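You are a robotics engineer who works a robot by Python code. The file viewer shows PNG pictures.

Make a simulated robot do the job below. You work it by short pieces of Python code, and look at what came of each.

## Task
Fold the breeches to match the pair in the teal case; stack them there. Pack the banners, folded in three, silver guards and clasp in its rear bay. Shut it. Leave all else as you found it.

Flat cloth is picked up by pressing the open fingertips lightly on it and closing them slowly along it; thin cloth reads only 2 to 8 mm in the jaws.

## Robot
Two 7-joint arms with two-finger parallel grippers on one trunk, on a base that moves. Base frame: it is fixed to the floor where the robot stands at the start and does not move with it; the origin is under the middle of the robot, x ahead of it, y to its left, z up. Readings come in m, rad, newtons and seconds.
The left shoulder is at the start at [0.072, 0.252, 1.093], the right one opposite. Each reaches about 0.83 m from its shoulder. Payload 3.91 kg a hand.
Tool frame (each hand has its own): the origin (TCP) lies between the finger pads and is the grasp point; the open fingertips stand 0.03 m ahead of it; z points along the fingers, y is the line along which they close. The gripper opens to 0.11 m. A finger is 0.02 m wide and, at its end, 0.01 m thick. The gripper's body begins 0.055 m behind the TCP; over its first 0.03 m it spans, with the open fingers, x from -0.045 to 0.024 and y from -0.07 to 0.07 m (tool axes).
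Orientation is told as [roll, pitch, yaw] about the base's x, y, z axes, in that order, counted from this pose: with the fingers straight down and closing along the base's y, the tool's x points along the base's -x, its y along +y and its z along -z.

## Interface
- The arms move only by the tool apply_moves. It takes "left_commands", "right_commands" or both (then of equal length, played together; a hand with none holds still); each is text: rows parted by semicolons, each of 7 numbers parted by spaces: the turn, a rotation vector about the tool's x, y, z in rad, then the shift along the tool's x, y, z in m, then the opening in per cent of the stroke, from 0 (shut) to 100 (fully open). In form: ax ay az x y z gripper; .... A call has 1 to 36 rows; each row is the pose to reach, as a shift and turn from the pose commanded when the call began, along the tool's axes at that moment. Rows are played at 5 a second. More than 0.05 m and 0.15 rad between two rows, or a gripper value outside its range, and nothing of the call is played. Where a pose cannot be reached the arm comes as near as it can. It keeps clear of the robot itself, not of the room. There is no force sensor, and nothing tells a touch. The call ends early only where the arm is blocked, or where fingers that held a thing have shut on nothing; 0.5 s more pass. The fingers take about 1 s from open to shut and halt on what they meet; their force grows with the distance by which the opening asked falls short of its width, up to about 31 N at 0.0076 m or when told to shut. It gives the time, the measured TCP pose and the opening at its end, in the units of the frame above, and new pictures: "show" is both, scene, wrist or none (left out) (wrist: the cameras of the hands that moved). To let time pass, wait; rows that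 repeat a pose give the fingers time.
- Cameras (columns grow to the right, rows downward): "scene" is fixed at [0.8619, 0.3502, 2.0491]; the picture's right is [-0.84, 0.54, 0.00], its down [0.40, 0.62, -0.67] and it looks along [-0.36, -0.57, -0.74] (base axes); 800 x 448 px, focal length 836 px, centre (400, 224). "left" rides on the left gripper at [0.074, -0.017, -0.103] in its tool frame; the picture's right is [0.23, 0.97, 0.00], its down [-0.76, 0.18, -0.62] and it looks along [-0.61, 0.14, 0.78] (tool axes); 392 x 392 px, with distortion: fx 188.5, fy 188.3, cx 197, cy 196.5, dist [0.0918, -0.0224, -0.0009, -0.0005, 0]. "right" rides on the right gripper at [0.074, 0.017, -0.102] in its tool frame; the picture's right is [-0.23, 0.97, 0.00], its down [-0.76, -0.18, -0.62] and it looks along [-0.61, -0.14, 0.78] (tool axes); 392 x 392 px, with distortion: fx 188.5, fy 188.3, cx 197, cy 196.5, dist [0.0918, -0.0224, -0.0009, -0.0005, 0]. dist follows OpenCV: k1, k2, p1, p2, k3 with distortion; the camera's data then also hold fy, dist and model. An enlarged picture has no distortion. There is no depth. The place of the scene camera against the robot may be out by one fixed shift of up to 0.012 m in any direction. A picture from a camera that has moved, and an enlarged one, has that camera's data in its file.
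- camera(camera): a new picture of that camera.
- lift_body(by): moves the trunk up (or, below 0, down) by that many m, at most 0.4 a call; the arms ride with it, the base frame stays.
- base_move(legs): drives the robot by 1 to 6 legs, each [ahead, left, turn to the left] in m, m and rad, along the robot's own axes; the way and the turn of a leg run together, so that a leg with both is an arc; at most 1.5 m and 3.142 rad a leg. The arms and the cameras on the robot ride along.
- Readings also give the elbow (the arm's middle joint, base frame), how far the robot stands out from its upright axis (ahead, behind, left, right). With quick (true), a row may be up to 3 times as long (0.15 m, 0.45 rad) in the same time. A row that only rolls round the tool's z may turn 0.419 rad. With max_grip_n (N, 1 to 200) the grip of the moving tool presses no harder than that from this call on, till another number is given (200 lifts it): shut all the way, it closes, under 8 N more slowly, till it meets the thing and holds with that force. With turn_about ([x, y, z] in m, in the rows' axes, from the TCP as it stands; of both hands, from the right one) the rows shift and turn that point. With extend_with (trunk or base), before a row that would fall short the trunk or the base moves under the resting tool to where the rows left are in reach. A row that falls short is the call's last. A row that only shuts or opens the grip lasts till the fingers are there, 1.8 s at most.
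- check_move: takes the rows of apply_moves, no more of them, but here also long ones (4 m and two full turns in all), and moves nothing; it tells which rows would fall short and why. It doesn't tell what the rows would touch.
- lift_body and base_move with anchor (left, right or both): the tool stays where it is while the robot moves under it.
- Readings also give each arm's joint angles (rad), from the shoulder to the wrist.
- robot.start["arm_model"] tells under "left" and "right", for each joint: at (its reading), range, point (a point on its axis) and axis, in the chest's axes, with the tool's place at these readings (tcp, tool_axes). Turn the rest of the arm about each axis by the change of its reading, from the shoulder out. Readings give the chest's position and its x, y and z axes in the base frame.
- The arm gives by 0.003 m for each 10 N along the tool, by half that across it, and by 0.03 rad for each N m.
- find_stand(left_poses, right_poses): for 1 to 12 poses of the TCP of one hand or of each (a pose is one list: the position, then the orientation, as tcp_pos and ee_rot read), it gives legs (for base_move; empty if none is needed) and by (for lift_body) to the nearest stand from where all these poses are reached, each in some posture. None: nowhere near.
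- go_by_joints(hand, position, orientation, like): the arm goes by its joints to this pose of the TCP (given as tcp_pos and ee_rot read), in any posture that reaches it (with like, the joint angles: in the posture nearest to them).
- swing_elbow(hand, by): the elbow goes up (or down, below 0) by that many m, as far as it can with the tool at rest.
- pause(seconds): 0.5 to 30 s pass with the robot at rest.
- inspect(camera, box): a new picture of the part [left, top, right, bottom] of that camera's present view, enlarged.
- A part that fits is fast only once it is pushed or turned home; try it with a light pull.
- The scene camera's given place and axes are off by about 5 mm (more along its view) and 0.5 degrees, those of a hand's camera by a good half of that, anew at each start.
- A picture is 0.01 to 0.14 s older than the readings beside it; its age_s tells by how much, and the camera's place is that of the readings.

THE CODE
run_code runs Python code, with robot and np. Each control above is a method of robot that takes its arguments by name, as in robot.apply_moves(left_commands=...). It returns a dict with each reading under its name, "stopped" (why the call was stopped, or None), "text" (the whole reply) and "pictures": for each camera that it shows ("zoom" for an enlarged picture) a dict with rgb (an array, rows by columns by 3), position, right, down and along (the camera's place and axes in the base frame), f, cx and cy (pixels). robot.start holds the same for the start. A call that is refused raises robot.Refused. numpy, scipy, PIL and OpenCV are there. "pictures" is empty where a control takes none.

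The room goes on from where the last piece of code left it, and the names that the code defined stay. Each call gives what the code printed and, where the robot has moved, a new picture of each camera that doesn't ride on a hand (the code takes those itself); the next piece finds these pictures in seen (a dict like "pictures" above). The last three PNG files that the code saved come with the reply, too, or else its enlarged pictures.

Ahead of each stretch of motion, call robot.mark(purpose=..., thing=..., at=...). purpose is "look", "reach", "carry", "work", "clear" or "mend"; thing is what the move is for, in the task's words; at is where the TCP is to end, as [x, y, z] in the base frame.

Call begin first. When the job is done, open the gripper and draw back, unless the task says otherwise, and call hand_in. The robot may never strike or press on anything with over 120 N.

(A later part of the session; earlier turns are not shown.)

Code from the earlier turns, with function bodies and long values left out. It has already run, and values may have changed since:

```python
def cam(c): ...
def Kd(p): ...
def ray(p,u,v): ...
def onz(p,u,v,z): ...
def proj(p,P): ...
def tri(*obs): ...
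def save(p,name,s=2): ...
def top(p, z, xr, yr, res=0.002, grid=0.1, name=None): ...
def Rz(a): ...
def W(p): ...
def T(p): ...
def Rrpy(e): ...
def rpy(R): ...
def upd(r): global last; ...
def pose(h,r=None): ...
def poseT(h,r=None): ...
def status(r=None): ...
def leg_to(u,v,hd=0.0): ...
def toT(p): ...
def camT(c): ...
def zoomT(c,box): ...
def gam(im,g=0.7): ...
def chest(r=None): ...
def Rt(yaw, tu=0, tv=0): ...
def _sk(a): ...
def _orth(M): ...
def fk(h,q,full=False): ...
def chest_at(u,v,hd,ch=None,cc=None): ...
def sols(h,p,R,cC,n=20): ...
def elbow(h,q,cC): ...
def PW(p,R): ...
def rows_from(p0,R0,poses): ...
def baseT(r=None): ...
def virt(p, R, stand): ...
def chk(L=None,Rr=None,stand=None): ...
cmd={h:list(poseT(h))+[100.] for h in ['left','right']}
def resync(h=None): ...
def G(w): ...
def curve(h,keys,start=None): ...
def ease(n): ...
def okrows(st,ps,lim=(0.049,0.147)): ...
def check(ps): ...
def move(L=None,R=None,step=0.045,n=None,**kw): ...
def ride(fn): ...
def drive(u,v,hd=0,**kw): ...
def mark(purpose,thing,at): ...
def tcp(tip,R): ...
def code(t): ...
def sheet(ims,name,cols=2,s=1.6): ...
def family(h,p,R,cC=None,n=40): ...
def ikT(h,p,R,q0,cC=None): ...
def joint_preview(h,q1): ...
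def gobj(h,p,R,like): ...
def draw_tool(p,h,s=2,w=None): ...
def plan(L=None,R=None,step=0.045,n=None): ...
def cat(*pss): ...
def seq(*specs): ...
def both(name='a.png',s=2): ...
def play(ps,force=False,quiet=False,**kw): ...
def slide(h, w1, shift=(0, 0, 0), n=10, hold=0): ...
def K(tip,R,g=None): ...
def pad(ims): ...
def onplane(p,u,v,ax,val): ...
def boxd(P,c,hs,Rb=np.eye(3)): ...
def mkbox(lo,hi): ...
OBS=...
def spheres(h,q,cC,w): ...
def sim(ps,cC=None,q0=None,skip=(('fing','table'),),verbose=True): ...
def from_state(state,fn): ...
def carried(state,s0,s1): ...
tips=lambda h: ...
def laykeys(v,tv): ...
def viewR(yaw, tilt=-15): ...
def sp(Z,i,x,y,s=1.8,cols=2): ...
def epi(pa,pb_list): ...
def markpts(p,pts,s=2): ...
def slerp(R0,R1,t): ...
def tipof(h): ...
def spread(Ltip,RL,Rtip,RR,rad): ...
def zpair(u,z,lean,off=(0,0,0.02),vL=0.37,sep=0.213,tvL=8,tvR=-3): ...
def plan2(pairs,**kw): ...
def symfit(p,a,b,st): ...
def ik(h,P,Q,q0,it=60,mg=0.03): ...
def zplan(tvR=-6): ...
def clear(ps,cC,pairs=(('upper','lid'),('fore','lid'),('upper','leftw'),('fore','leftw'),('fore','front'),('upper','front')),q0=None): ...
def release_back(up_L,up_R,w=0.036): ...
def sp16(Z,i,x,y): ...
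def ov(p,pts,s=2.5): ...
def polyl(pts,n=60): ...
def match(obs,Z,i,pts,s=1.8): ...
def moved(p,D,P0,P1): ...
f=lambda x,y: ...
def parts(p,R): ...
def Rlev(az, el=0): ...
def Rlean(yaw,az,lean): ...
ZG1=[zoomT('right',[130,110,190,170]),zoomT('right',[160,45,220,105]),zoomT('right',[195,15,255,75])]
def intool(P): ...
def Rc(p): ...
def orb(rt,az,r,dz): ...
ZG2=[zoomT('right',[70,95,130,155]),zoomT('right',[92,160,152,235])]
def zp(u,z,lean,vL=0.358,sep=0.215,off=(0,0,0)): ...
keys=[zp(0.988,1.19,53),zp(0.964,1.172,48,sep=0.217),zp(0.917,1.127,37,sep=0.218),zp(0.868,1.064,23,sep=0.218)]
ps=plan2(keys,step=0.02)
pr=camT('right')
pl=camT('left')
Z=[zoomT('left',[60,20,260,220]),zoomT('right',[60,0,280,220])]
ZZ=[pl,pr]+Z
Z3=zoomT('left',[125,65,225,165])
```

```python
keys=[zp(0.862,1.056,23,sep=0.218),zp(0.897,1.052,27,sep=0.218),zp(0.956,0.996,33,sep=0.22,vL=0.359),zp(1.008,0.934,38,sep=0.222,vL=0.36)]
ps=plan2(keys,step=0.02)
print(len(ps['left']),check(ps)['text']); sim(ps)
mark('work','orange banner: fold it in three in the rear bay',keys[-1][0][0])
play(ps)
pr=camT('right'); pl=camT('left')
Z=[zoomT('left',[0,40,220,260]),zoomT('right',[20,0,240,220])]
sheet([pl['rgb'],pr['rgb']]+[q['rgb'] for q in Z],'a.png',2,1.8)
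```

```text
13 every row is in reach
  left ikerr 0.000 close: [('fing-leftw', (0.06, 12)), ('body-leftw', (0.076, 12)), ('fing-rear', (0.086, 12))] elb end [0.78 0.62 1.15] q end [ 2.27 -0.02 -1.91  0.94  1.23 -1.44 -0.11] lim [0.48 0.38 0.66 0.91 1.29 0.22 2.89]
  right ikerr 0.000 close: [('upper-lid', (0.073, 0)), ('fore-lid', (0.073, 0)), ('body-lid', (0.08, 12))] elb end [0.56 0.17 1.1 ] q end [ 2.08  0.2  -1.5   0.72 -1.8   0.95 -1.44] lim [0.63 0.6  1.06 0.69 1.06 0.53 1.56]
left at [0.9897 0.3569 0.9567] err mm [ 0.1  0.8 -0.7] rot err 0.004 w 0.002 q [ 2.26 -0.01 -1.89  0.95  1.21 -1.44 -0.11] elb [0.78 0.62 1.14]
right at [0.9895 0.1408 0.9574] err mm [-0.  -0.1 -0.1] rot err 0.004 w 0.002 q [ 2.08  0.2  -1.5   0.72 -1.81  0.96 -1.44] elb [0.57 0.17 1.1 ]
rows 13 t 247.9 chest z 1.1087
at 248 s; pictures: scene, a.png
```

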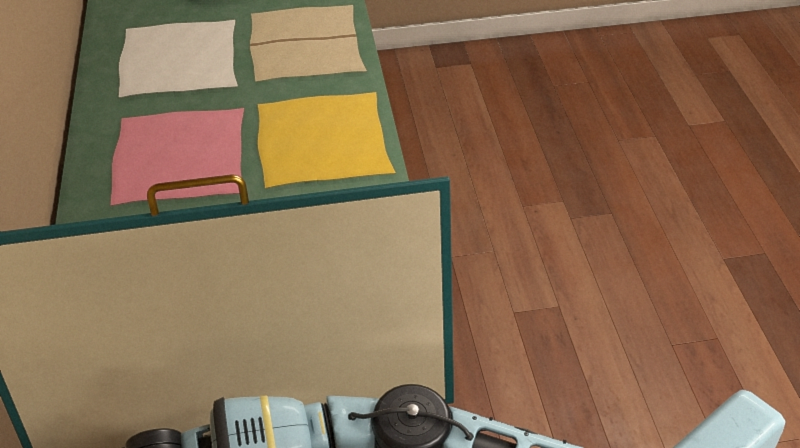

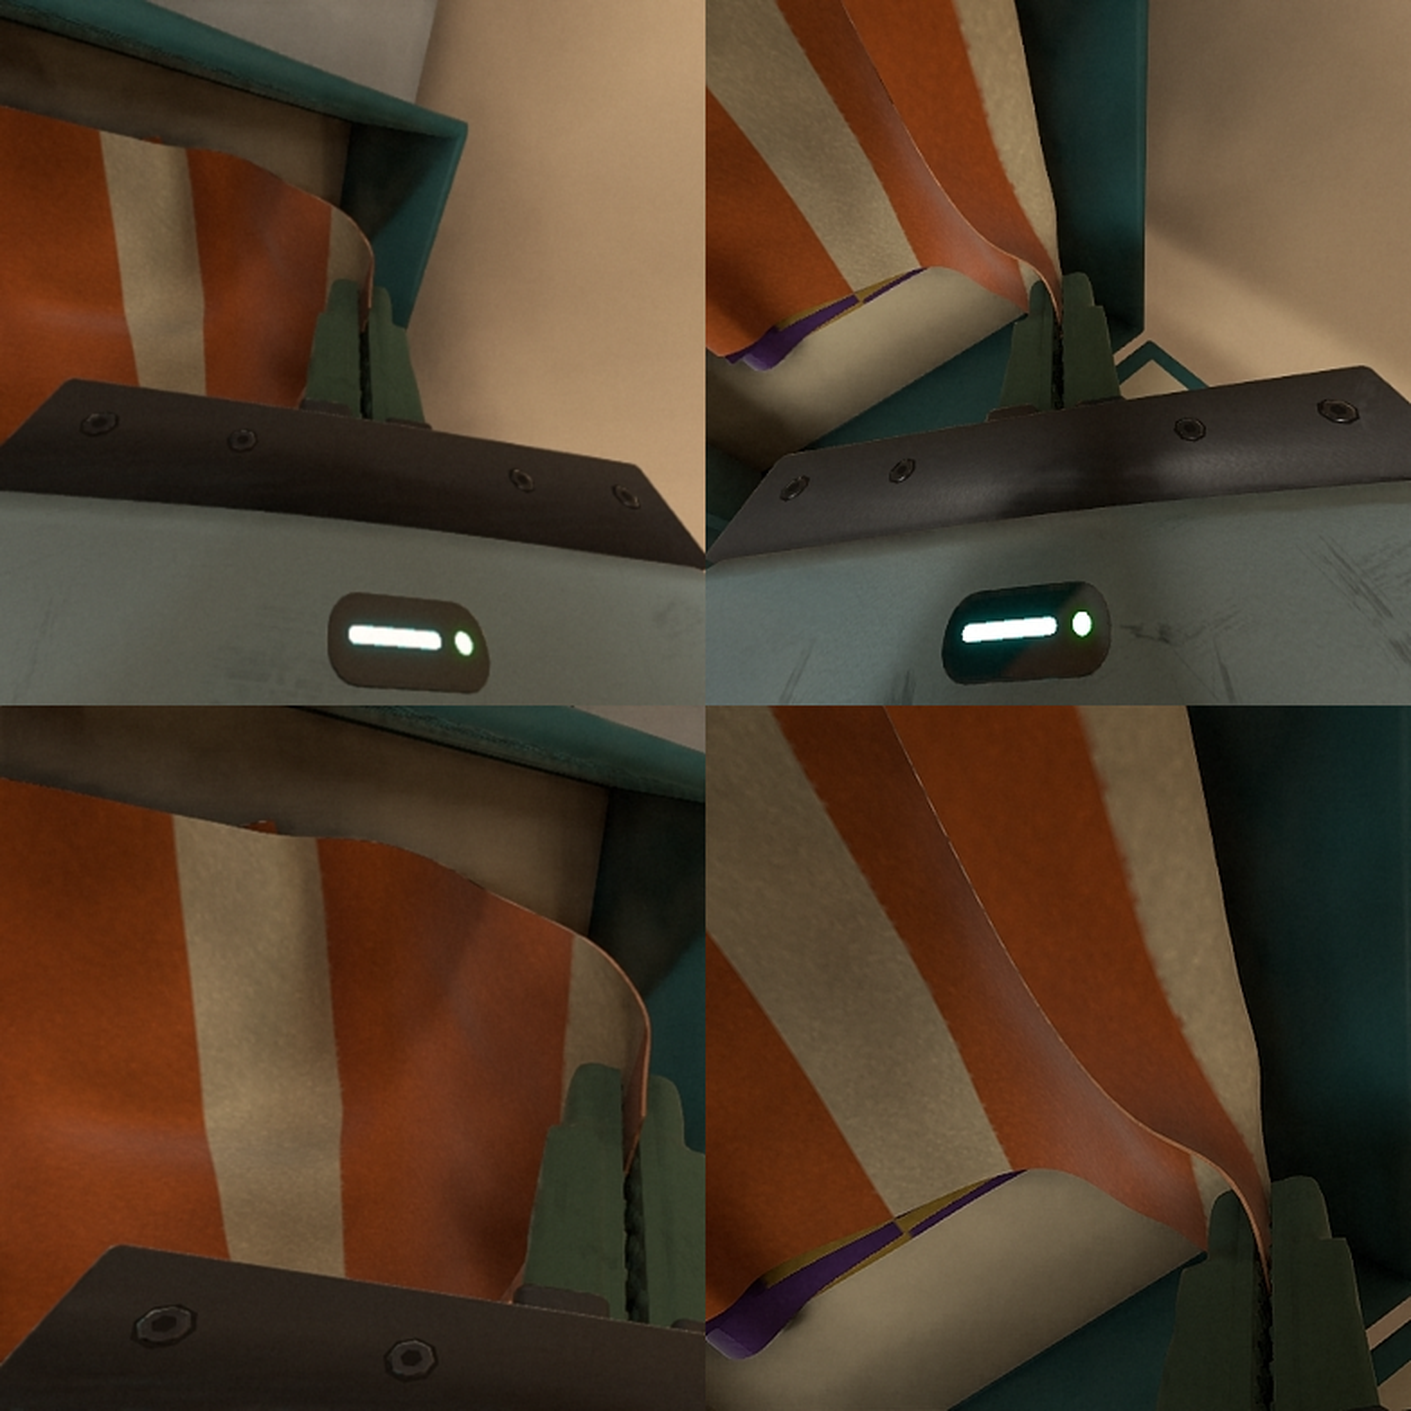

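```python
ZZ=[pl,pr]+Z
for nm,(i,x,y,zz) in dict(stL0=(2,172,815,0.825),stL1=(2,315,838,0.83),bendL=(2,380,842,0.835),stM0=(2,205,1120,0.825),stM1=(2,342,1110,0.828),stR0=(3,895,1215,0.822),stR1=(3,1012,1168,0.826),bendR=(3,1045,1170,0.835),foldR=(1,712,352,0.825),edgeL=(0,2,106,0.825)).items():
    p,xx,yy=sp(ZZ,i,x,y); print(nm,np.round(onz(p,xx,yy,zz),3))
```

```text
stL0 [0.943 0.398 0.825]
stL1 [0.975 0.398 0.83 ]
bendL [0.991 0.4   0.835]
stM0 [0.939 0.315 0.825]
stM1 [0.98  0.315 0.828]
stR0 [0.942 0.134 0.822]
stR1 [0.981 0.132 0.826]
bendR [0.989 0.13  0.835]
foldR [0.876 0.137 0.825]
edgeL [0.914 0.401 0.825]
at 248 s; pictures: none, as the robot has not moved
```

```python
keys=[zp(0.987,0.912,37,sep=0.222,vL=0.36),zp(0.948,0.874,33,sep=0.222,vL=0.361),zp(0.914,0.850,29,sep=0.222,vL=0.361)]
ps=plan2(keys,step=0.018)
print(len(ps['left']),check(ps)['text']); sim(ps)
mark('work','orange banner: fold it in three in the rear bay',keys[-1][0][0])
play(ps)
pr=camT('right'); pl=camT('left')
Z=[zoomT('left',[100,40,320,260]),zoomT('right',[90,20,310,240])]
sheet([pl['rgb'],pr['rgb']]+[q['rgb'] for q in Z],'a.png',2,1.8)
```

```text
8 every row is in reach
  left ikerr 0.000 close: [('body-div', (0.035, 7)), ('cam-leftw', (0.039, 7)), ('body-leftw', (0.049, 7))] elb end [0.79 0.63 1.11] q end [ 2.17  0.01 -1.88  1.2   1.26 -1.49  0.12] lim [0.71 0.39 0.67 0.93 1.61 0.52 2.88]
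  right ikerr 0.000 close: [('body-div', (0.039, 7)), ('upper-lid', (0.049, 7)), ('fore-lid', (0.049, 7))] elb end [0.51 0.1  1.07] q end [ 2.    0.46 -1.6   1.21 -1.9   1.04 -1.18] lim [0.9  0.63 0.97 0.74 0.96 0.97 1.59]
left at [0.8993 0.3575 0.8765] err mm [-0.2  0.5  0.5] rot err 0.003 w 0.002 q [ 2.17  0.01 -1.88  1.21  1.26 -1.49  0.12] elb [0.79 0.63 1.11]
right at [0.8993 0.1417 0.8759] err mm [-0.1 -0.3 -0.2] rot err 0.002 w 0.002 q [ 2.02  0.46 -1.63  1.21 -1.88  1.02 -1.18] elb [0.51 0.1  1.07]
rows 8 t 250.2 chest z 1.1082
at 250 s; pictures: scene, a.png
```

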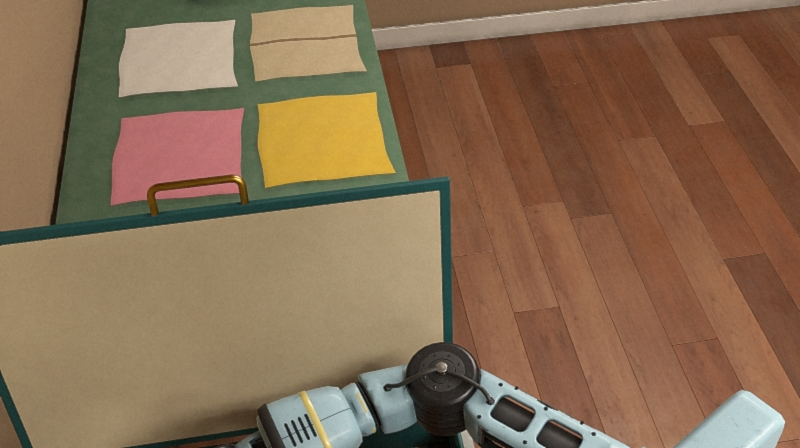

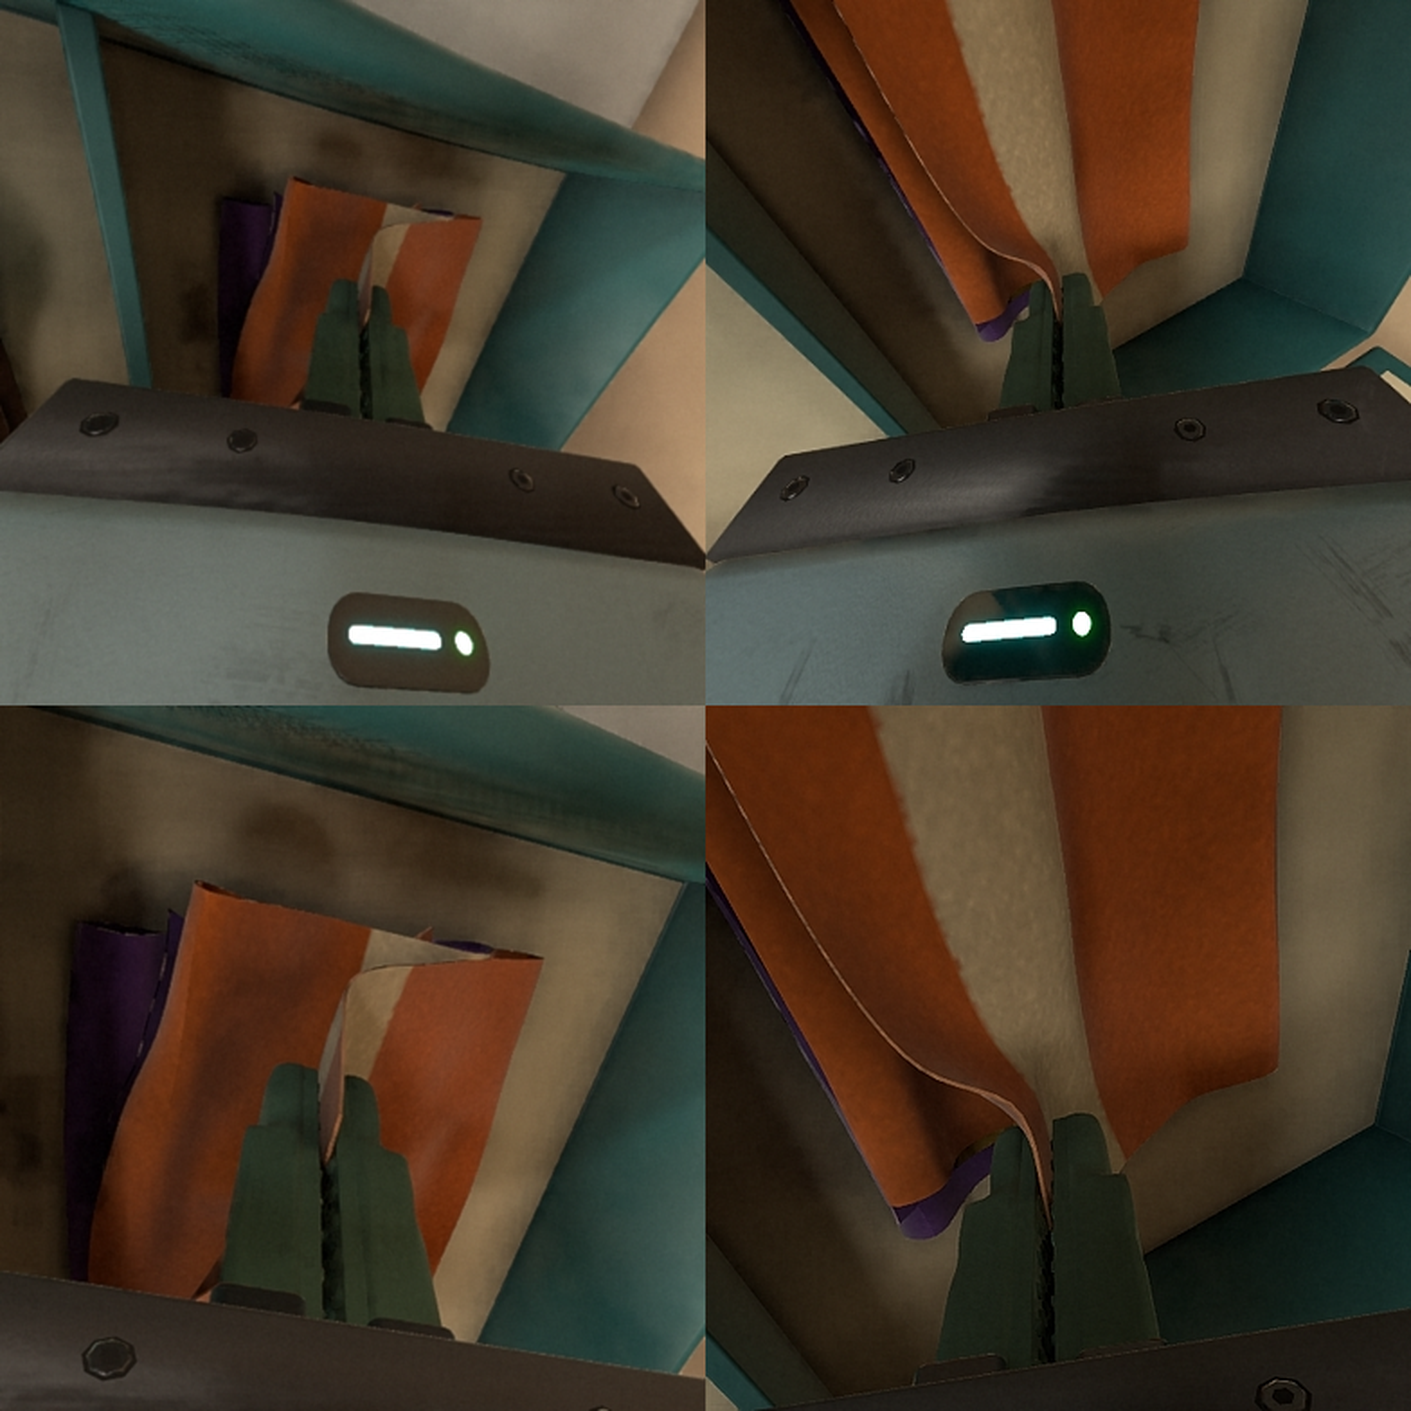

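```python
ZZ=[pl,pr]+Z
for nm,(i,x,y,zz) in dict(nearL=(2,197,885,0.825),nearM=(2,95,1230,0.825),farL=(2,543,960,0.823),farM=(2,450,1250,0.823),nearR=(3,893,1205,0.822),farR=(3,1277,1070,0.822),farR2=(3,1280,720,0.822),nearR2=(3,708,870,0.822),stripeTop=(2,412,965,0.835)).items():
    p,xx,yy=sp(ZZ,i,x,y); print(nm,np.round(onz(p,xx,yy,zz),3))
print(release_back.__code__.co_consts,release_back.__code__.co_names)
```

```text
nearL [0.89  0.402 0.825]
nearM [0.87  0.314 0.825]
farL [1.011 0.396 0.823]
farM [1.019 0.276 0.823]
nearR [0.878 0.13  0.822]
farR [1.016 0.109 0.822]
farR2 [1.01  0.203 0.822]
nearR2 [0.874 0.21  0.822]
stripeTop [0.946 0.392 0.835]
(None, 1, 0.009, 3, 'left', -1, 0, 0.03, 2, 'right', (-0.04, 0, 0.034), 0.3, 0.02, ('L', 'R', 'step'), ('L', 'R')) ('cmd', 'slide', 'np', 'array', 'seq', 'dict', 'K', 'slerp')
at 250 s; pictures: none, as the robot has not moved
```

```python
upL=K([0.90,0.39,1.04],Rt(-90,15,0),G(0.06)); upR=K([0.80,0.22,1.06],Rt(-90,15,-5),G(0.06))
res=release_back(upL,upR)
print(type(res))
if isinstance(res,dict) and 'left' in res and isinstance(res['left'],list):
    ps=res
    print(len(ps['left']),check(ps)['text']); sim(ps)
    for a_,b_ in zip(ps['left'],ps['right']): print(np.round(a_[0]+a_[1][:,2]*0.03,3),np.round(b_[0]+b_[1][:,2]*0.03,3),round(a_[2],1))
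```

```text
<class 'dict'>
13 every row is in reach
  left ikerr 0.000 close: [('fing-div', (0.033, 6)), ('body-div', (0.036, 0)), ('cam-leftw', (0.041, 0))] elb end [0.8  0.69 1.2 ] q end [ 2.41  0.19 -1.59  1.24  1.6  -1.69 -0.09] lim [0.55 0.41 0.68 1.14 1.27 0.32 2.81]
  right ikerr 0.000 close: [('fing-div', (0.033, 6)), ('body-div', (0.04, 0)), ('upper-lid', (0.043, 6))] elb end [0.48 0.09 1.19] q end [ 2.41  0.51 -1.5   1.52 -1.52  1.63 -1.  ] lim [0.56 0.84 0.94 0.99 0.99 0.38 1.8 ]
[0.917 0.361 0.851] [0.917 0.139 0.851] 10.9
[0.919 0.361 0.853] [0.919 0.139 0.853] 21.8
[0.922 0.361 0.854] [0.922 0.139 0.854] 32.7
[0.914 0.361 0.861] [0.914 0.139 0.861] 32.7
[0.901 0.361 0.872] [0.901 0.139 0.872] 32.7
[0.888 0.361 0.883] [0.888 0.139 0.883] 32.7
[0.882 0.361 0.888] [0.882 0.139 0.888] 32.7
[0.884 0.364 0.904] [0.874 0.147 0.906] 32.7
[0.887 0.369 0.933] [0.858 0.163 0.939] 39.2
[0.891 0.376 0.967] [0.839 0.181 0.978] 44.1
[0.896 0.383 1.002] [0.82  0.2   1.017] 49.1
[0.899 0.388 1.028] [0.807 0.214 1.046] 54.5
[0.9  0.39 1.04] [0.8  0.22 1.06] 54.5
at 250 s; pictures: scene
```

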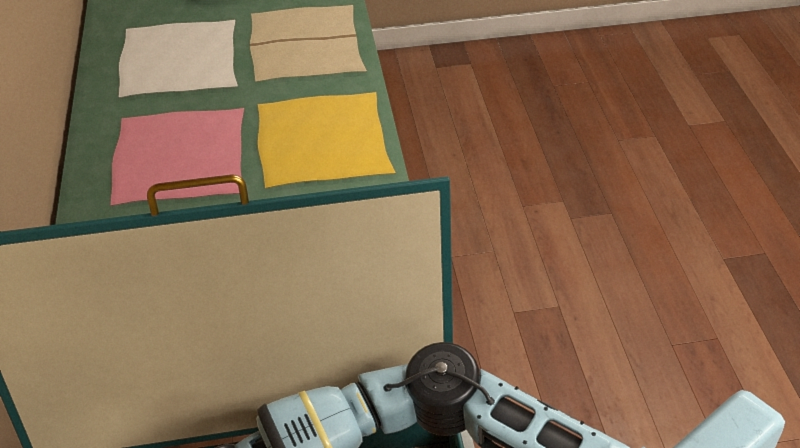

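```python
upL=K([0.90,0.39,1.04],Rt(-90,15,0),G(0.06)); upR=K([0.77,0.2,1.06],Rt(-90,22,-5),G(0.06))
ps=release_back(upL,upR)
print(check(ps)['text']); sim(ps)
mark('clear','orange banner',upL[0])
play(ps)
pr=camT('right'); pl=camT('left')
Z=[zoomT('left',[90,60,270,240]),zoomT('right',[130,0,330,200])]
sheet([pl['rgb'],pr['rgb']]+[q['rgb'] for q in Z],'a.png',2,1.8)
```

```text
every row is in reach
  left ikerr 0.000 close: [('fing-div', (0.033, 6)), ('body-div', (0.036, 0)), ('cam-leftw', (0.041, 0))] elb end [0.8  0.69 1.2 ] q end [ 2.41  0.19 -1.59  1.24  1.6  -1.69 -0.09] lim [0.55 0.41 0.68 1.14 1.27 0.32 2.81]
  right ikerr 0.000 close: [('fing-div', (0.033, 6)), ('upper-lid', (0.034, 8)), ('fore-lid', (0.034, 8))] elb end [0.43 0.06 1.19] q end [ 2.4   0.69 -1.49  1.75 -1.58  1.54 -0.94] lim [0.56 0.84 0.94 0.76 0.99 0.47 1.8 ]
left at [0.8927 0.3907 1.0697] err mm [0.5 0.7 0.7] rot err 0.004 w 0.0597 q [ 2.41  0.19 -1.6   1.24  1.6  -1.69 -0.09] elb [0.8  0.69 1.2 ]
right at [0.7584 0.2022 1.0871] err mm [-0.4 -0.4 -0.6] rot err 0.006 w 0.0601 q [ 2.39  0.69 -1.48  1.75 -1.59  1.54 -0.95] elb [0.43 0.06 1.18]
rows 13 t 253.4 chest z 1.1099
at 253 s; pictures: scene, a.png
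```

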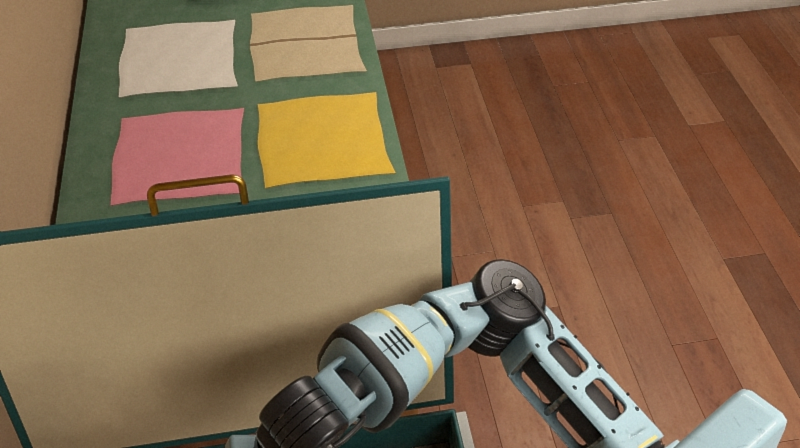

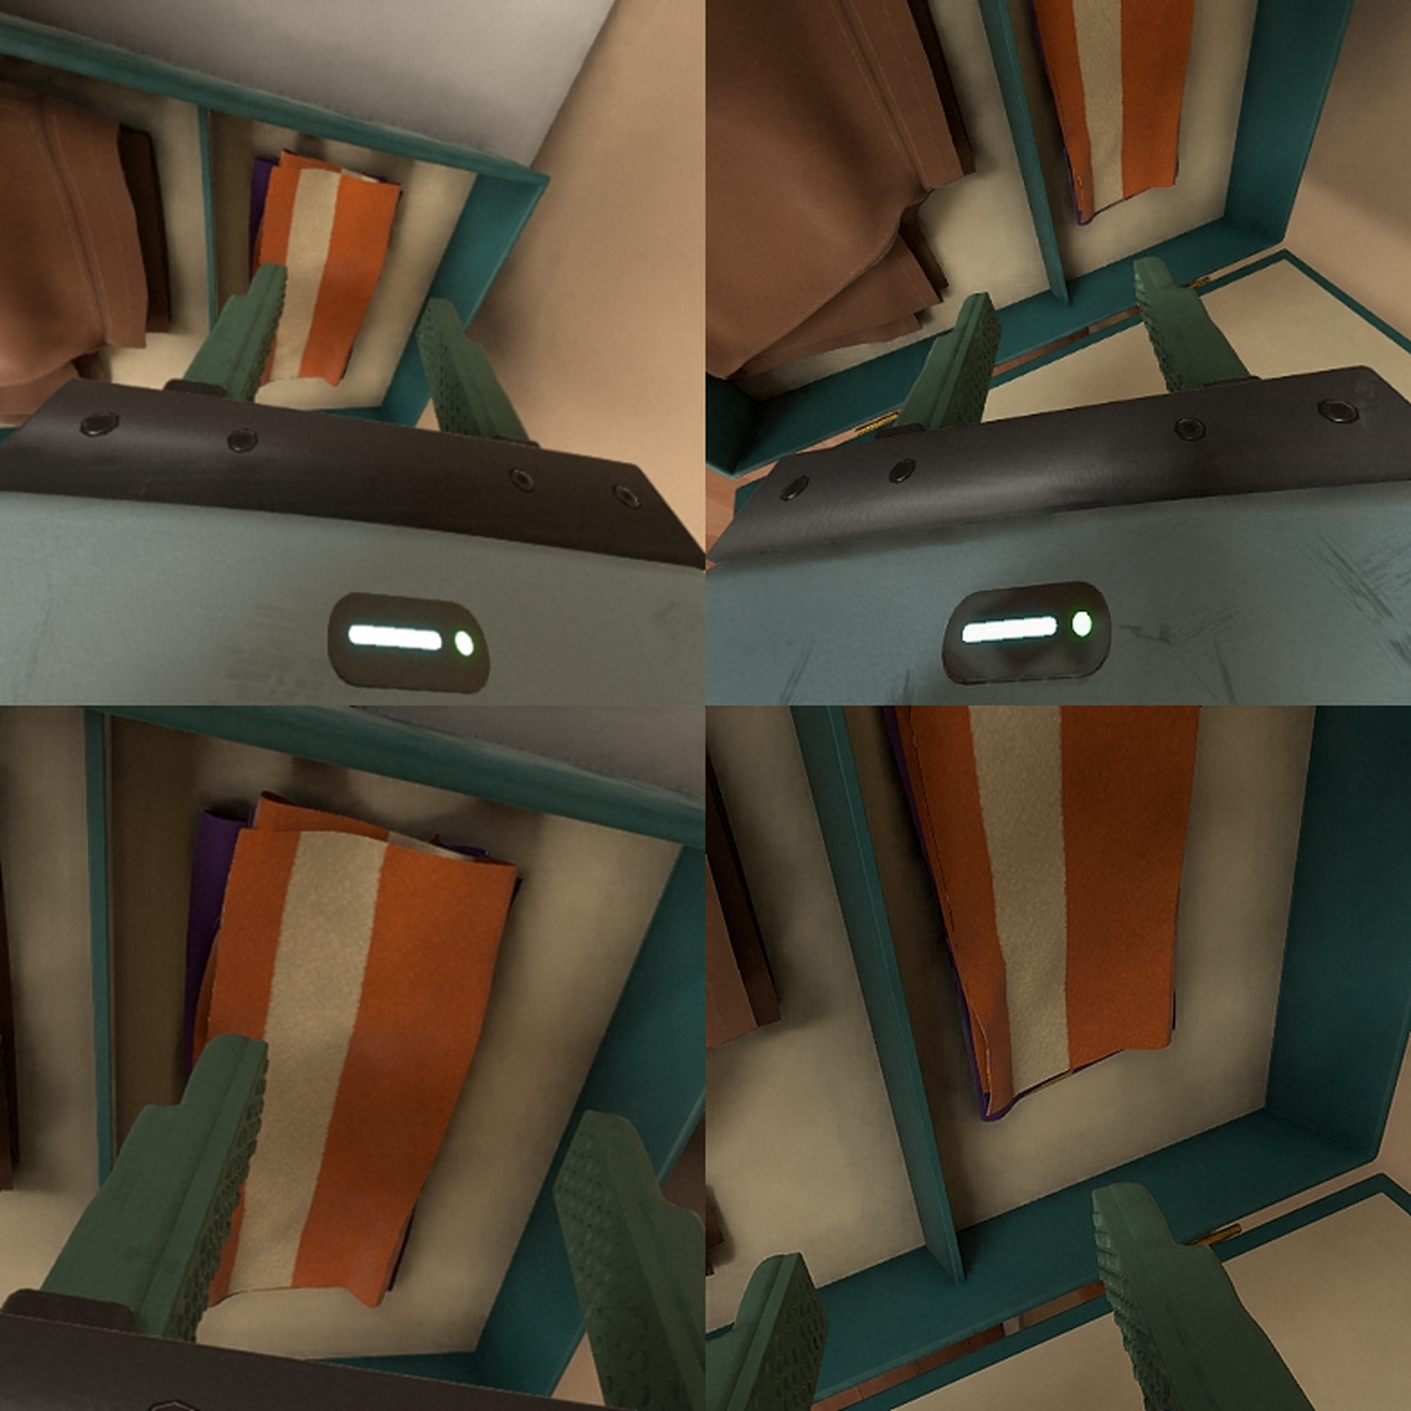

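```python
t1=top(Z[0],0.82,(0.80,1.12),(0.02,0.45),res=0.0007,grid=0.05)
t2=top(Z[1],0.82,(0.80,1.12),(0.02,0.45),res=0.0007,grid=0.05)
sheet([t1,t2],'a.png',2,1.3)
zc=zoomT('right',[180,85,250,155]); save(zc['rgb'],'b.png')
sheet([q['rgb'] for q in ZG2],'c.png',2,1.4)
```

```text
at 253 s; pictures: a.png, b.png, c.png
```

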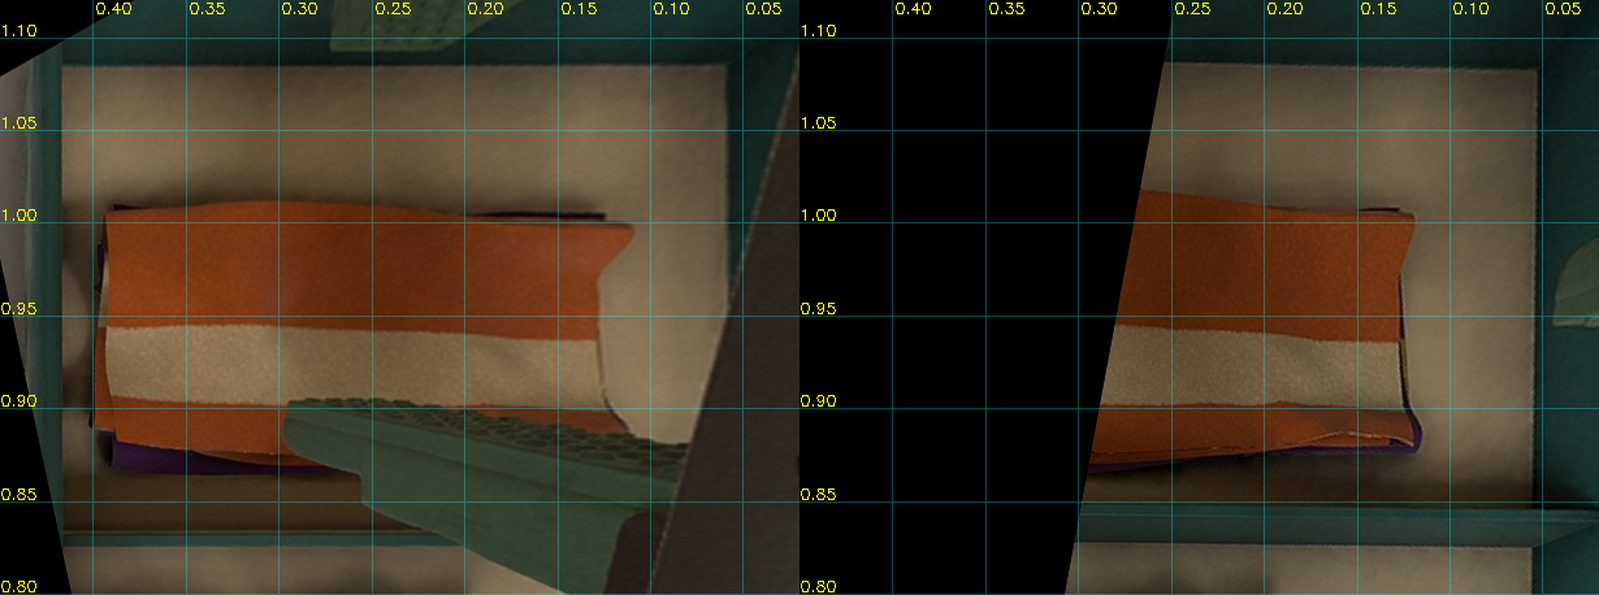

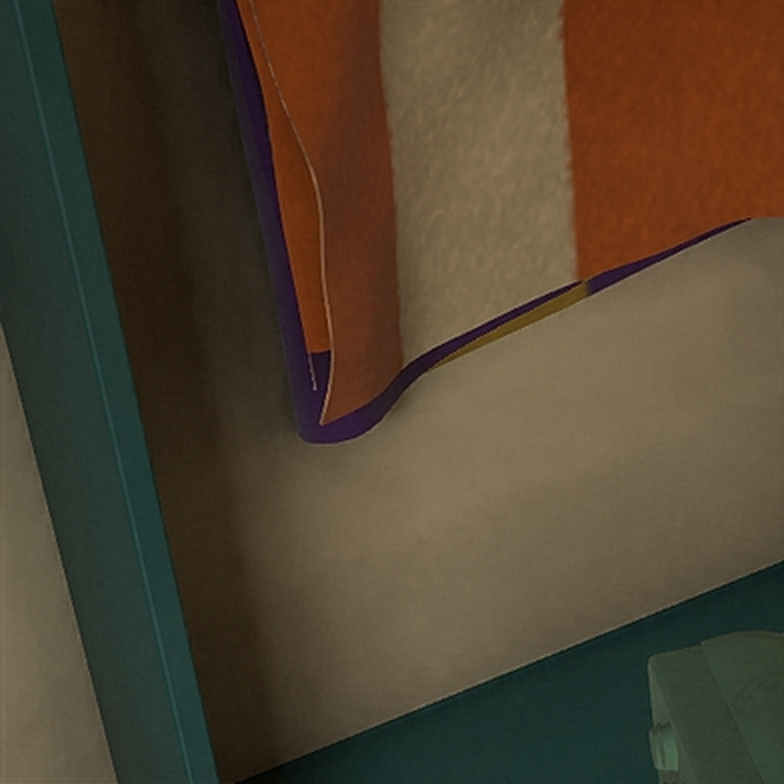

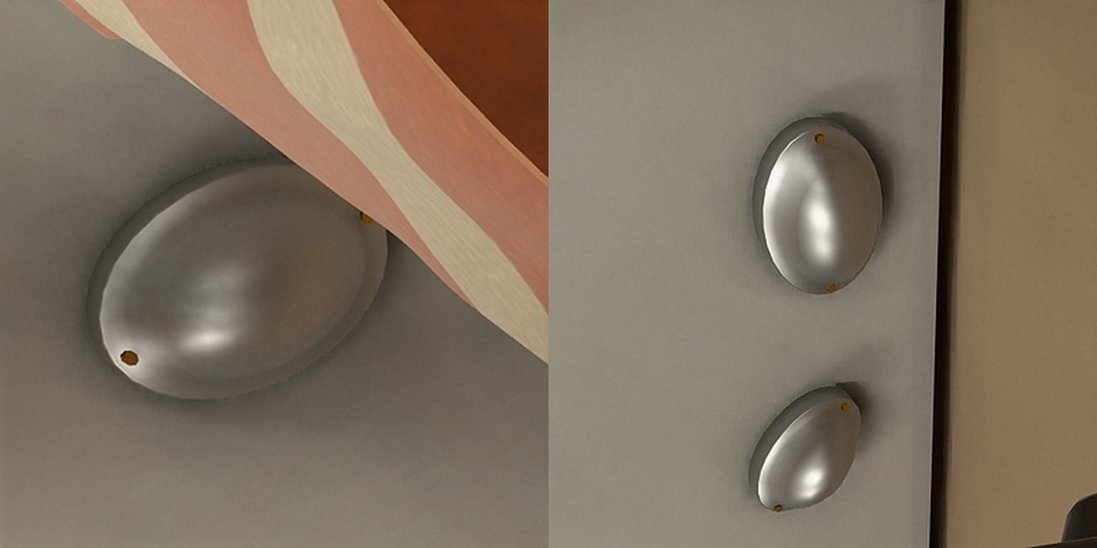

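```python
def s14(Zs,i,x,y): return (Zs[i],(x-549*i)/1.4,y/1.4)
GU={}
for nm,(a1,b1,a2,b2) in dict(A=((0,144,224),(0,367,217),(0,379,286),(0,129,358)),B=((1,759,355),(1,819,138),(1,925,175),(1,832,288)),C=((2,1301,259),(1,845,407),(2,1491,232),(1,778,508))).items():
    r1=tri(s14(ZG1,*a1),s14(ZG2,*b1)); r2=tri(s14(ZG1,*a2),s14(ZG2,*b2))
    print(nm,r1,r2)
    q1=onz(*s14(ZG1,*a1),0.815); q2=onz(*s14(ZG1,*a2),0.815)
    c=(q1+q2)/2; dd=q1-q2
    print('  centre',np.round(c,4),'len',np.linalg.norm(dd).round(4),'az',np.degrees(np.arctan2(dd[1],dd[0])).round(1))
    GU[nm]=(c,np.degrees(np.arctan2(dd[1],dd[0])))
ims=[]
for nm,i in (('A',0),('B',1),('C',2)):
    c=GU[nm][0]; ims.append(top(ZG1[i],0.812,(c[0]-0.06,c[0]+0.06),(c[1]-0.06,c[1]+0.06),res=0.00025,grid=0.02))
sheet(ims,'a.png',3,1.1)
```

```text
A (array([1.0794, 1.1633, 0.7799]), [0.002, 0.002]) (array([1.0063, 1.1169, 0.7752]), [0.0021, 0.0021])
  centre [1.0346 1.1422 0.815 ] len 0.0825 az 31.9
B (array([1.1065, 0.9645, 0.7756]), [0.0028, 0.0028]) (array([1.111 , 0.8779, 0.7755]), [0.0027, 0.0027])
  centre [1.0966 0.9363 0.815 ] len 0.0816 az 92.8
C (array([1.1176, 0.7996, 0.774 ]), [0.0032, 0.0032]) (array([1.0802, 0.7409, 0.7698]), [0.0032, 0.0032])
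  centre [1.0866 0.7964 0.815 ] len 0.0638 az 55.2
at 253 s; pictures: a.png
```

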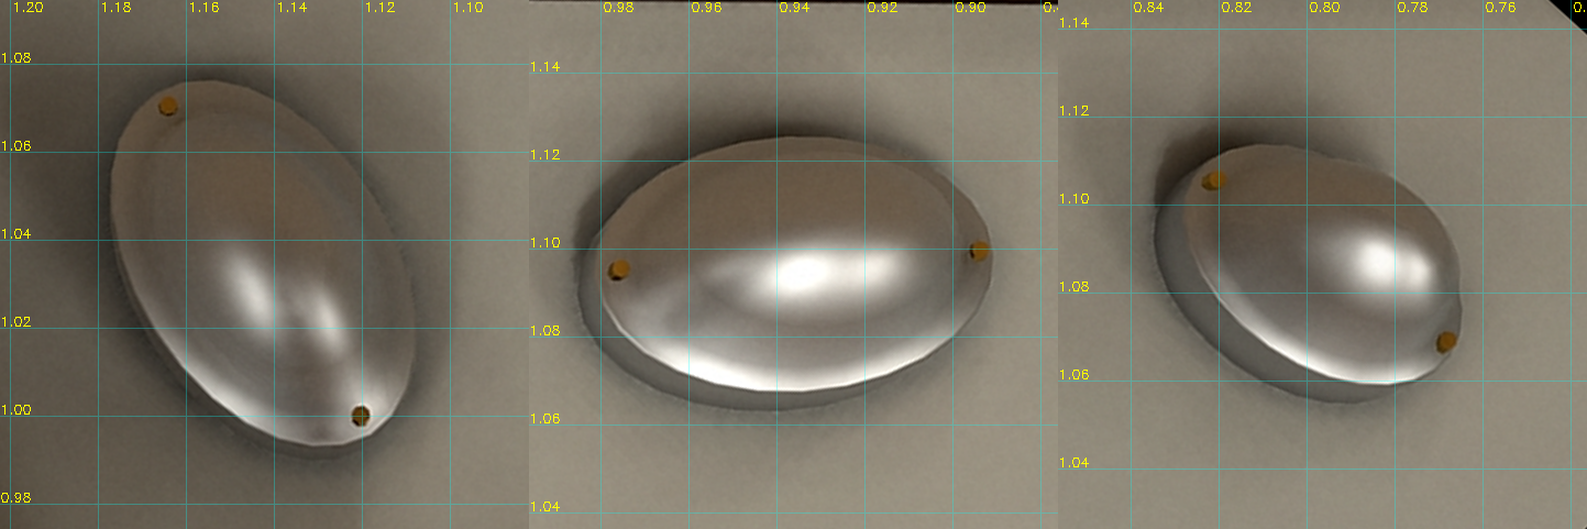

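```python
print(OBS.keys() if isinstance(OBS,dict) else OBS)
if isinstance(OBS,dict):
    for k,v in OBS.items(): print(k,v)
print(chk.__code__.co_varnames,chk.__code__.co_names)
S2=(0.325,0.40,-26)
cC2=chest_at(*S2)
q0=np.array([2.3,0.1,-1.7,1.2,1.4,-1.5,-0.5])
def Rp(az,lean=30): return Rlean(az,az,lean)
for nm,tip,R in [('placeA',[1.054,0.145,0.8115],Rp(-38)),('pickB',[1.095,0.933,0.8055],Rp(3)),('placeB',[1.054,0.245,0.8115],Rp(-8)),('pickC',[1.085,0.793,0.8055],Rp(55)),('placeC',[1.054,0.335,0.8115],Rp(0)),('placeD',[0.90,0.082,0.8115],Rp(-60)),('placeK',[0.985,0.082,0.8115],Rp(-60))]:
    res=ikT('left',tcp(np.array(tip),R),R,q0,cC2)
    print(nm,res)
```

```text
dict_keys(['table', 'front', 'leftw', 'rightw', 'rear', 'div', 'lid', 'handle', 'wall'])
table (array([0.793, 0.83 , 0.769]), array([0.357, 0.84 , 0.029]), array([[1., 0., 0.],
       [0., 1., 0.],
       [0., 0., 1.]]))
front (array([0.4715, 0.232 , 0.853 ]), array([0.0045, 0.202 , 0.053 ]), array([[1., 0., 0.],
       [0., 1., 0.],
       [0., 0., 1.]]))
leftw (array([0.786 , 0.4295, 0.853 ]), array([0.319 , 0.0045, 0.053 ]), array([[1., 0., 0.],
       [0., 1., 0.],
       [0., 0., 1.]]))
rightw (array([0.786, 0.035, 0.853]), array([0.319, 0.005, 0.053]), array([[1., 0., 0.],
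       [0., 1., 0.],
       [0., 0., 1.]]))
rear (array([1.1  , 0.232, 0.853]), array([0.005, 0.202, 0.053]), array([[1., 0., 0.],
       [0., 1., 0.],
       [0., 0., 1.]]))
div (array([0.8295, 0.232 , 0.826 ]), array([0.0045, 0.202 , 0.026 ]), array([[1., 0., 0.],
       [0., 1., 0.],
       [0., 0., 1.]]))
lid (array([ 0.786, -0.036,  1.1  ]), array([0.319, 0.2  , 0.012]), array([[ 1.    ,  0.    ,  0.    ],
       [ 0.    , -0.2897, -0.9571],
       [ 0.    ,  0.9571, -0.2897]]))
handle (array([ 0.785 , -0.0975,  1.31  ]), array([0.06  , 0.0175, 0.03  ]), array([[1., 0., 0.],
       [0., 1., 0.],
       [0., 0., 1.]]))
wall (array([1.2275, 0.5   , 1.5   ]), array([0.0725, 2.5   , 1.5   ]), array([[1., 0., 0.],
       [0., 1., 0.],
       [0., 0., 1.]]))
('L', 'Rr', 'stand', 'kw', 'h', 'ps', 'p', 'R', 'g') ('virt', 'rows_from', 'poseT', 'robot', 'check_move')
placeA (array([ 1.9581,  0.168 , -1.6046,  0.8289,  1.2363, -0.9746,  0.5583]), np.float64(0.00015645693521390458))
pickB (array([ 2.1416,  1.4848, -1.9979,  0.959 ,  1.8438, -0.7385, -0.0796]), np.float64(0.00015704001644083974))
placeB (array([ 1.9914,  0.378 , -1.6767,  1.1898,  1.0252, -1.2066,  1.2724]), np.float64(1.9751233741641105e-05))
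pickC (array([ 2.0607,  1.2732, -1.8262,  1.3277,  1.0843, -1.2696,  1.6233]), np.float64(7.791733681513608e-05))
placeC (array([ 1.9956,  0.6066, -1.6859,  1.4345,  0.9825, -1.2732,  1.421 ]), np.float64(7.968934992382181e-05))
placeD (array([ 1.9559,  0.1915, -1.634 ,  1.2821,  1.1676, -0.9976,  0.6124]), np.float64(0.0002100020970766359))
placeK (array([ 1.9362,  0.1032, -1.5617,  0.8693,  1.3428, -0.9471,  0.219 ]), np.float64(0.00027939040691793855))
at 253 s; pictures: none, as the robot has not moved
```

```python
resync()
s_now=tuple(float(x) for x in baseT())
Rpk=Rt(-90,25,0)
stR=carried({'right':[tcp(np.array([0.62,0.17,1.06]),Rpk),Rpk,G(0.06)]},S2,s_now)
tipR=stR['right'][0]+stR['right'][1][:,2]*0.03; print(tipR)
cA=np.array([1.03,1.14,0.0]); RA=Rp(32)
def pickpose(c,az,lean=30,z=0.8055):
    R=Rp(az,lean); return np.array([c[0]+0.005*np.cos(np.radians(az)),c[1]+0.005*np.sin(np.radians(az)),z]),R
tA,RA=pickpose(cA,32)
pre=tA-RA[:,2]*0.075+np.array([0,0,0.01])
RL0=cmd['left'][1]
ps=plan(L=[K([0.93,0.70,1.04],slerp(RL0,RA,0.45),G(0.07)),K([0.96,1.0,0.96],slerp(RL0,RA,0.9),G(0.08)),K(pre,RA,G(0.08))],R=[K(tipR,stR['right'][1],G(0.06))])
print(len(ps['left']),check(ps)['text']); sim(ps)
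stB=carried({'right':list(ps['right'][-1])},s_now,S2)
sim({'right':[stB['right']]},cC=cC2,q0=None)
```

```text
[0.6195 0.3756 1.06  ]
18 every row is in reach
  left ikerr 0.000 close: [('fing-wall', (0.12, 17)), ('body-wall', (0.122, 17)), ('fing-leftw', (0.124, 1))] elb end [0.6  1.11 1.08] q end [ 2.42  1.8  -1.9   1.6   1.1  -1.22  0.89] lim [0.43 0.66 0.66 0.39 1.27 0.25 2.05]
  right ikerr 0.000 close: [('upper-lid', (0.049, 2)), ('fore-lid', (0.049, 2)), ('fing-leftw', (0.144, 17))] elb end [0.44 0.08 1.23] q end [ 2.52  0.61 -1.35  2.38 -1.42  1.54 -0.21] lim [0.45 1.01 1.09 0.13 1.28 0.45 2.07]
  right ikerr 0.000 close: [('fore-lid', (-0.047, 0)), ('upper-lid', (-0.014, 0)), ('body-lid', (0.146, 0))] elb end [ 0.44 -0.12  1.22] q end [ 2.52  0.61 -1.33  2.36 -1.4   1.55 -0.22] lim [0.44 1.02 1.24 0.15 1.46 0.45 2.78]
at 253 s; pictures: scene
```

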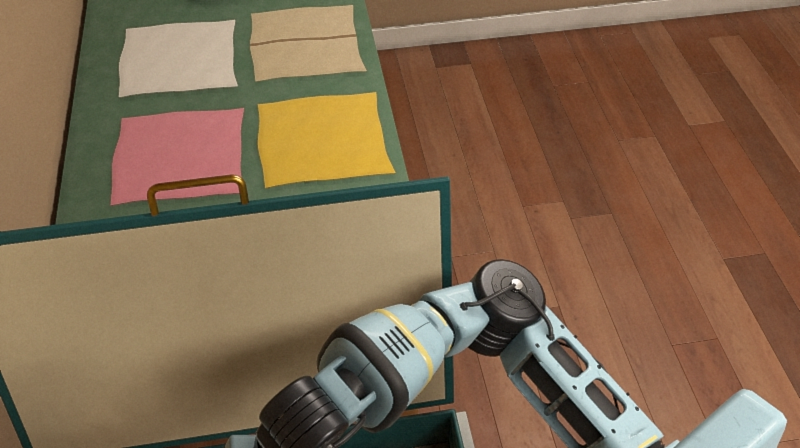

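```python
S2=(0.30,0.44,-38)
cC2=chest_at(*S2)
ps_go=ps
stB=carried({'right':list(ps_go['right'][-1])},s_now,S2)
print(stB['right'][0])
for f in (0.3,0.6,1.0):
    s_=tuple(a_+(b_-a_)*f for a_,b_ in zip(s_now,S2))
    st_=carried({'right':list(ps_go['right'][-1])},s_now,s_)
    sim({'right':[st_['right']]},cC=chest_at(*s_))
q0=np.array([2.3,0.1,-1.7,1.2,1.4,-1.5,-0.5])
for nm,tip,R in [('placeA',[1.054,0.14,0.8115],Rp(-38)),('pickB',[1.095,0.933,0.8055],Rp(3)),('placeB',[1.054,0.245,0.8115],Rp(-8)),('pickC',[1.085,0.793,0.8055],Rp(55)),('placeC',[1.054,0.335,0.8115],Rp(0)),('pickD',[0.635,1.187,0.8055],Rp(60)),('pickD2',[0.635,1.187,0.8055],Rp(90)),('placeD',[0.90,0.082,0.8115],Rp(-60)),('placeK',[0.985,0.082,0.8115],Rp(-60))]:
    res=ikT('left',tcp(np.array(tip),R),R,q0,cC2)
    print(nm,np.round(res[0],2),round(res[1],4))
print([j['range'] for j in robot.start['arm_model']['left']] if isinstance(robot.start['arm_model']['left'],list) else robot.start['arm_model']['left'].keys())
```

```text
[0.5283 0.1563 1.0872]
  right ikerr 0.000 close: [('upper-lid', (0.046, 0)), ('fore-lid', (0.046, 0)), ('fing-front', (0.162, 0))] elb end [0.4  0.03 1.22] q end [ 2.52  0.61 -1.33  2.36 -1.4   1.55 -0.22] lim [0.44 1.02 1.24 0.15 1.46 0.45 2.78]
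  right ikerr 0.000 close: [('upper-lid', (0.053, 0)), ('fore-lid', (0.053, 0)), ('fing-front', (0.151, 0))] elb end [ 0.36 -0.03  1.22] q end [ 2.52  0.61 -1.33  2.36 -1.4   1.55 -0.22] lim [0.44 1.02 1.24 0.15 1.46 0.45 2.78]
  right ikerr 0.000 close: [('fore-lid', (0.068, 0)), ('upper-lid', (0.104, 0)), ('fing-front', (0.141, 0))] elb end [ 0.3  -0.1   1.22] q end [ 2.52  0.61 -1.33  2.36 -1.4   1.55 -0.22] lim [0.44 1.02 1.24 0.15 1.46 0.45 2.78]
placeA [ 1.96  0.38 -1.6   0.89  1.23 -0.98  0.62] 0.0001
pickB [ 2.41  1.77 -2.11  1.03  1.65 -0.81 -0.02] 0.0002
placeB [ 1.99  0.6  -1.67  1.25  1.02 -1.22  1.32] 0.0001
pickC [ 2.19  1.51 -1.97  1.39  1.08 -1.27  1.66] 0.0
placeC [ 2.    0.83 -1.69  1.49  0.99 -1.28  1.47] 0.0
pickD [ 1.49  2.48 -2.31  1.49 -0.76  0.16 -2.97] 0.0
pickD2 [ 0.98  2.15 -2.3   1.51  0.16  0.09 -2.97] 0.0
placeD [ 1.96  0.4  -1.63  1.33  1.16 -1.    0.66] 0.0002
placeK [ 1.94  0.33 -1.56  0.95  1.33 -0.94  0.29] 0.0001
dict_keys(['at', 'range', 'point', 'axis', 'slides', 'tcp', 'tool_axes'])
at 253 s; pictures: none, as the robot has not moved
```

```python
print(robot.start['arm_model']['left']['range'])
mark('reach','silver guard (large, farthest)',tcp(tA,RA))
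play(ps_go)
pl=camT('left')
Z=[zoomT('left',[130,80,270,220])]
t1=top(Z[0],0.811,(0.96,1.11),(1.06,1.22),res=0.00025,grid=0.02)
sheet([pl['rgb'],Z[0]['rgb']],'a.png',2,2); save(t1,'b.png')
```

```text
[[-1.15192, 2.96706], [-0.40143, 2.56563], [-2.56563, 2.56563], [0.03491, 2.51327], [-2.86234, 2.86234], [-2.00713, 2.00713], [-3.00197, 3.00197]]
left at [0.9914 1.1143 0.9053] err mm [ 1.7 -0.6 -1.1] rot err 0.006 w 0.0796 q [ 2.44  1.8  -1.92  1.59  1.09 -1.21  0.89] elb [0.61 1.11 1.07]
right at [0.6078 0.3768 1.0889] err mm [1.  1.3 1.7] rot err 0.011 w 0.0601 q [ 2.52  0.6  -1.34  2.37 -1.41  1.54 -0.2 ] elb [0.44 0.08 1.23]
rows 18 t 257.5 chest z 1.1088
at 257 s; pictures: scene, a.png, b.png
```

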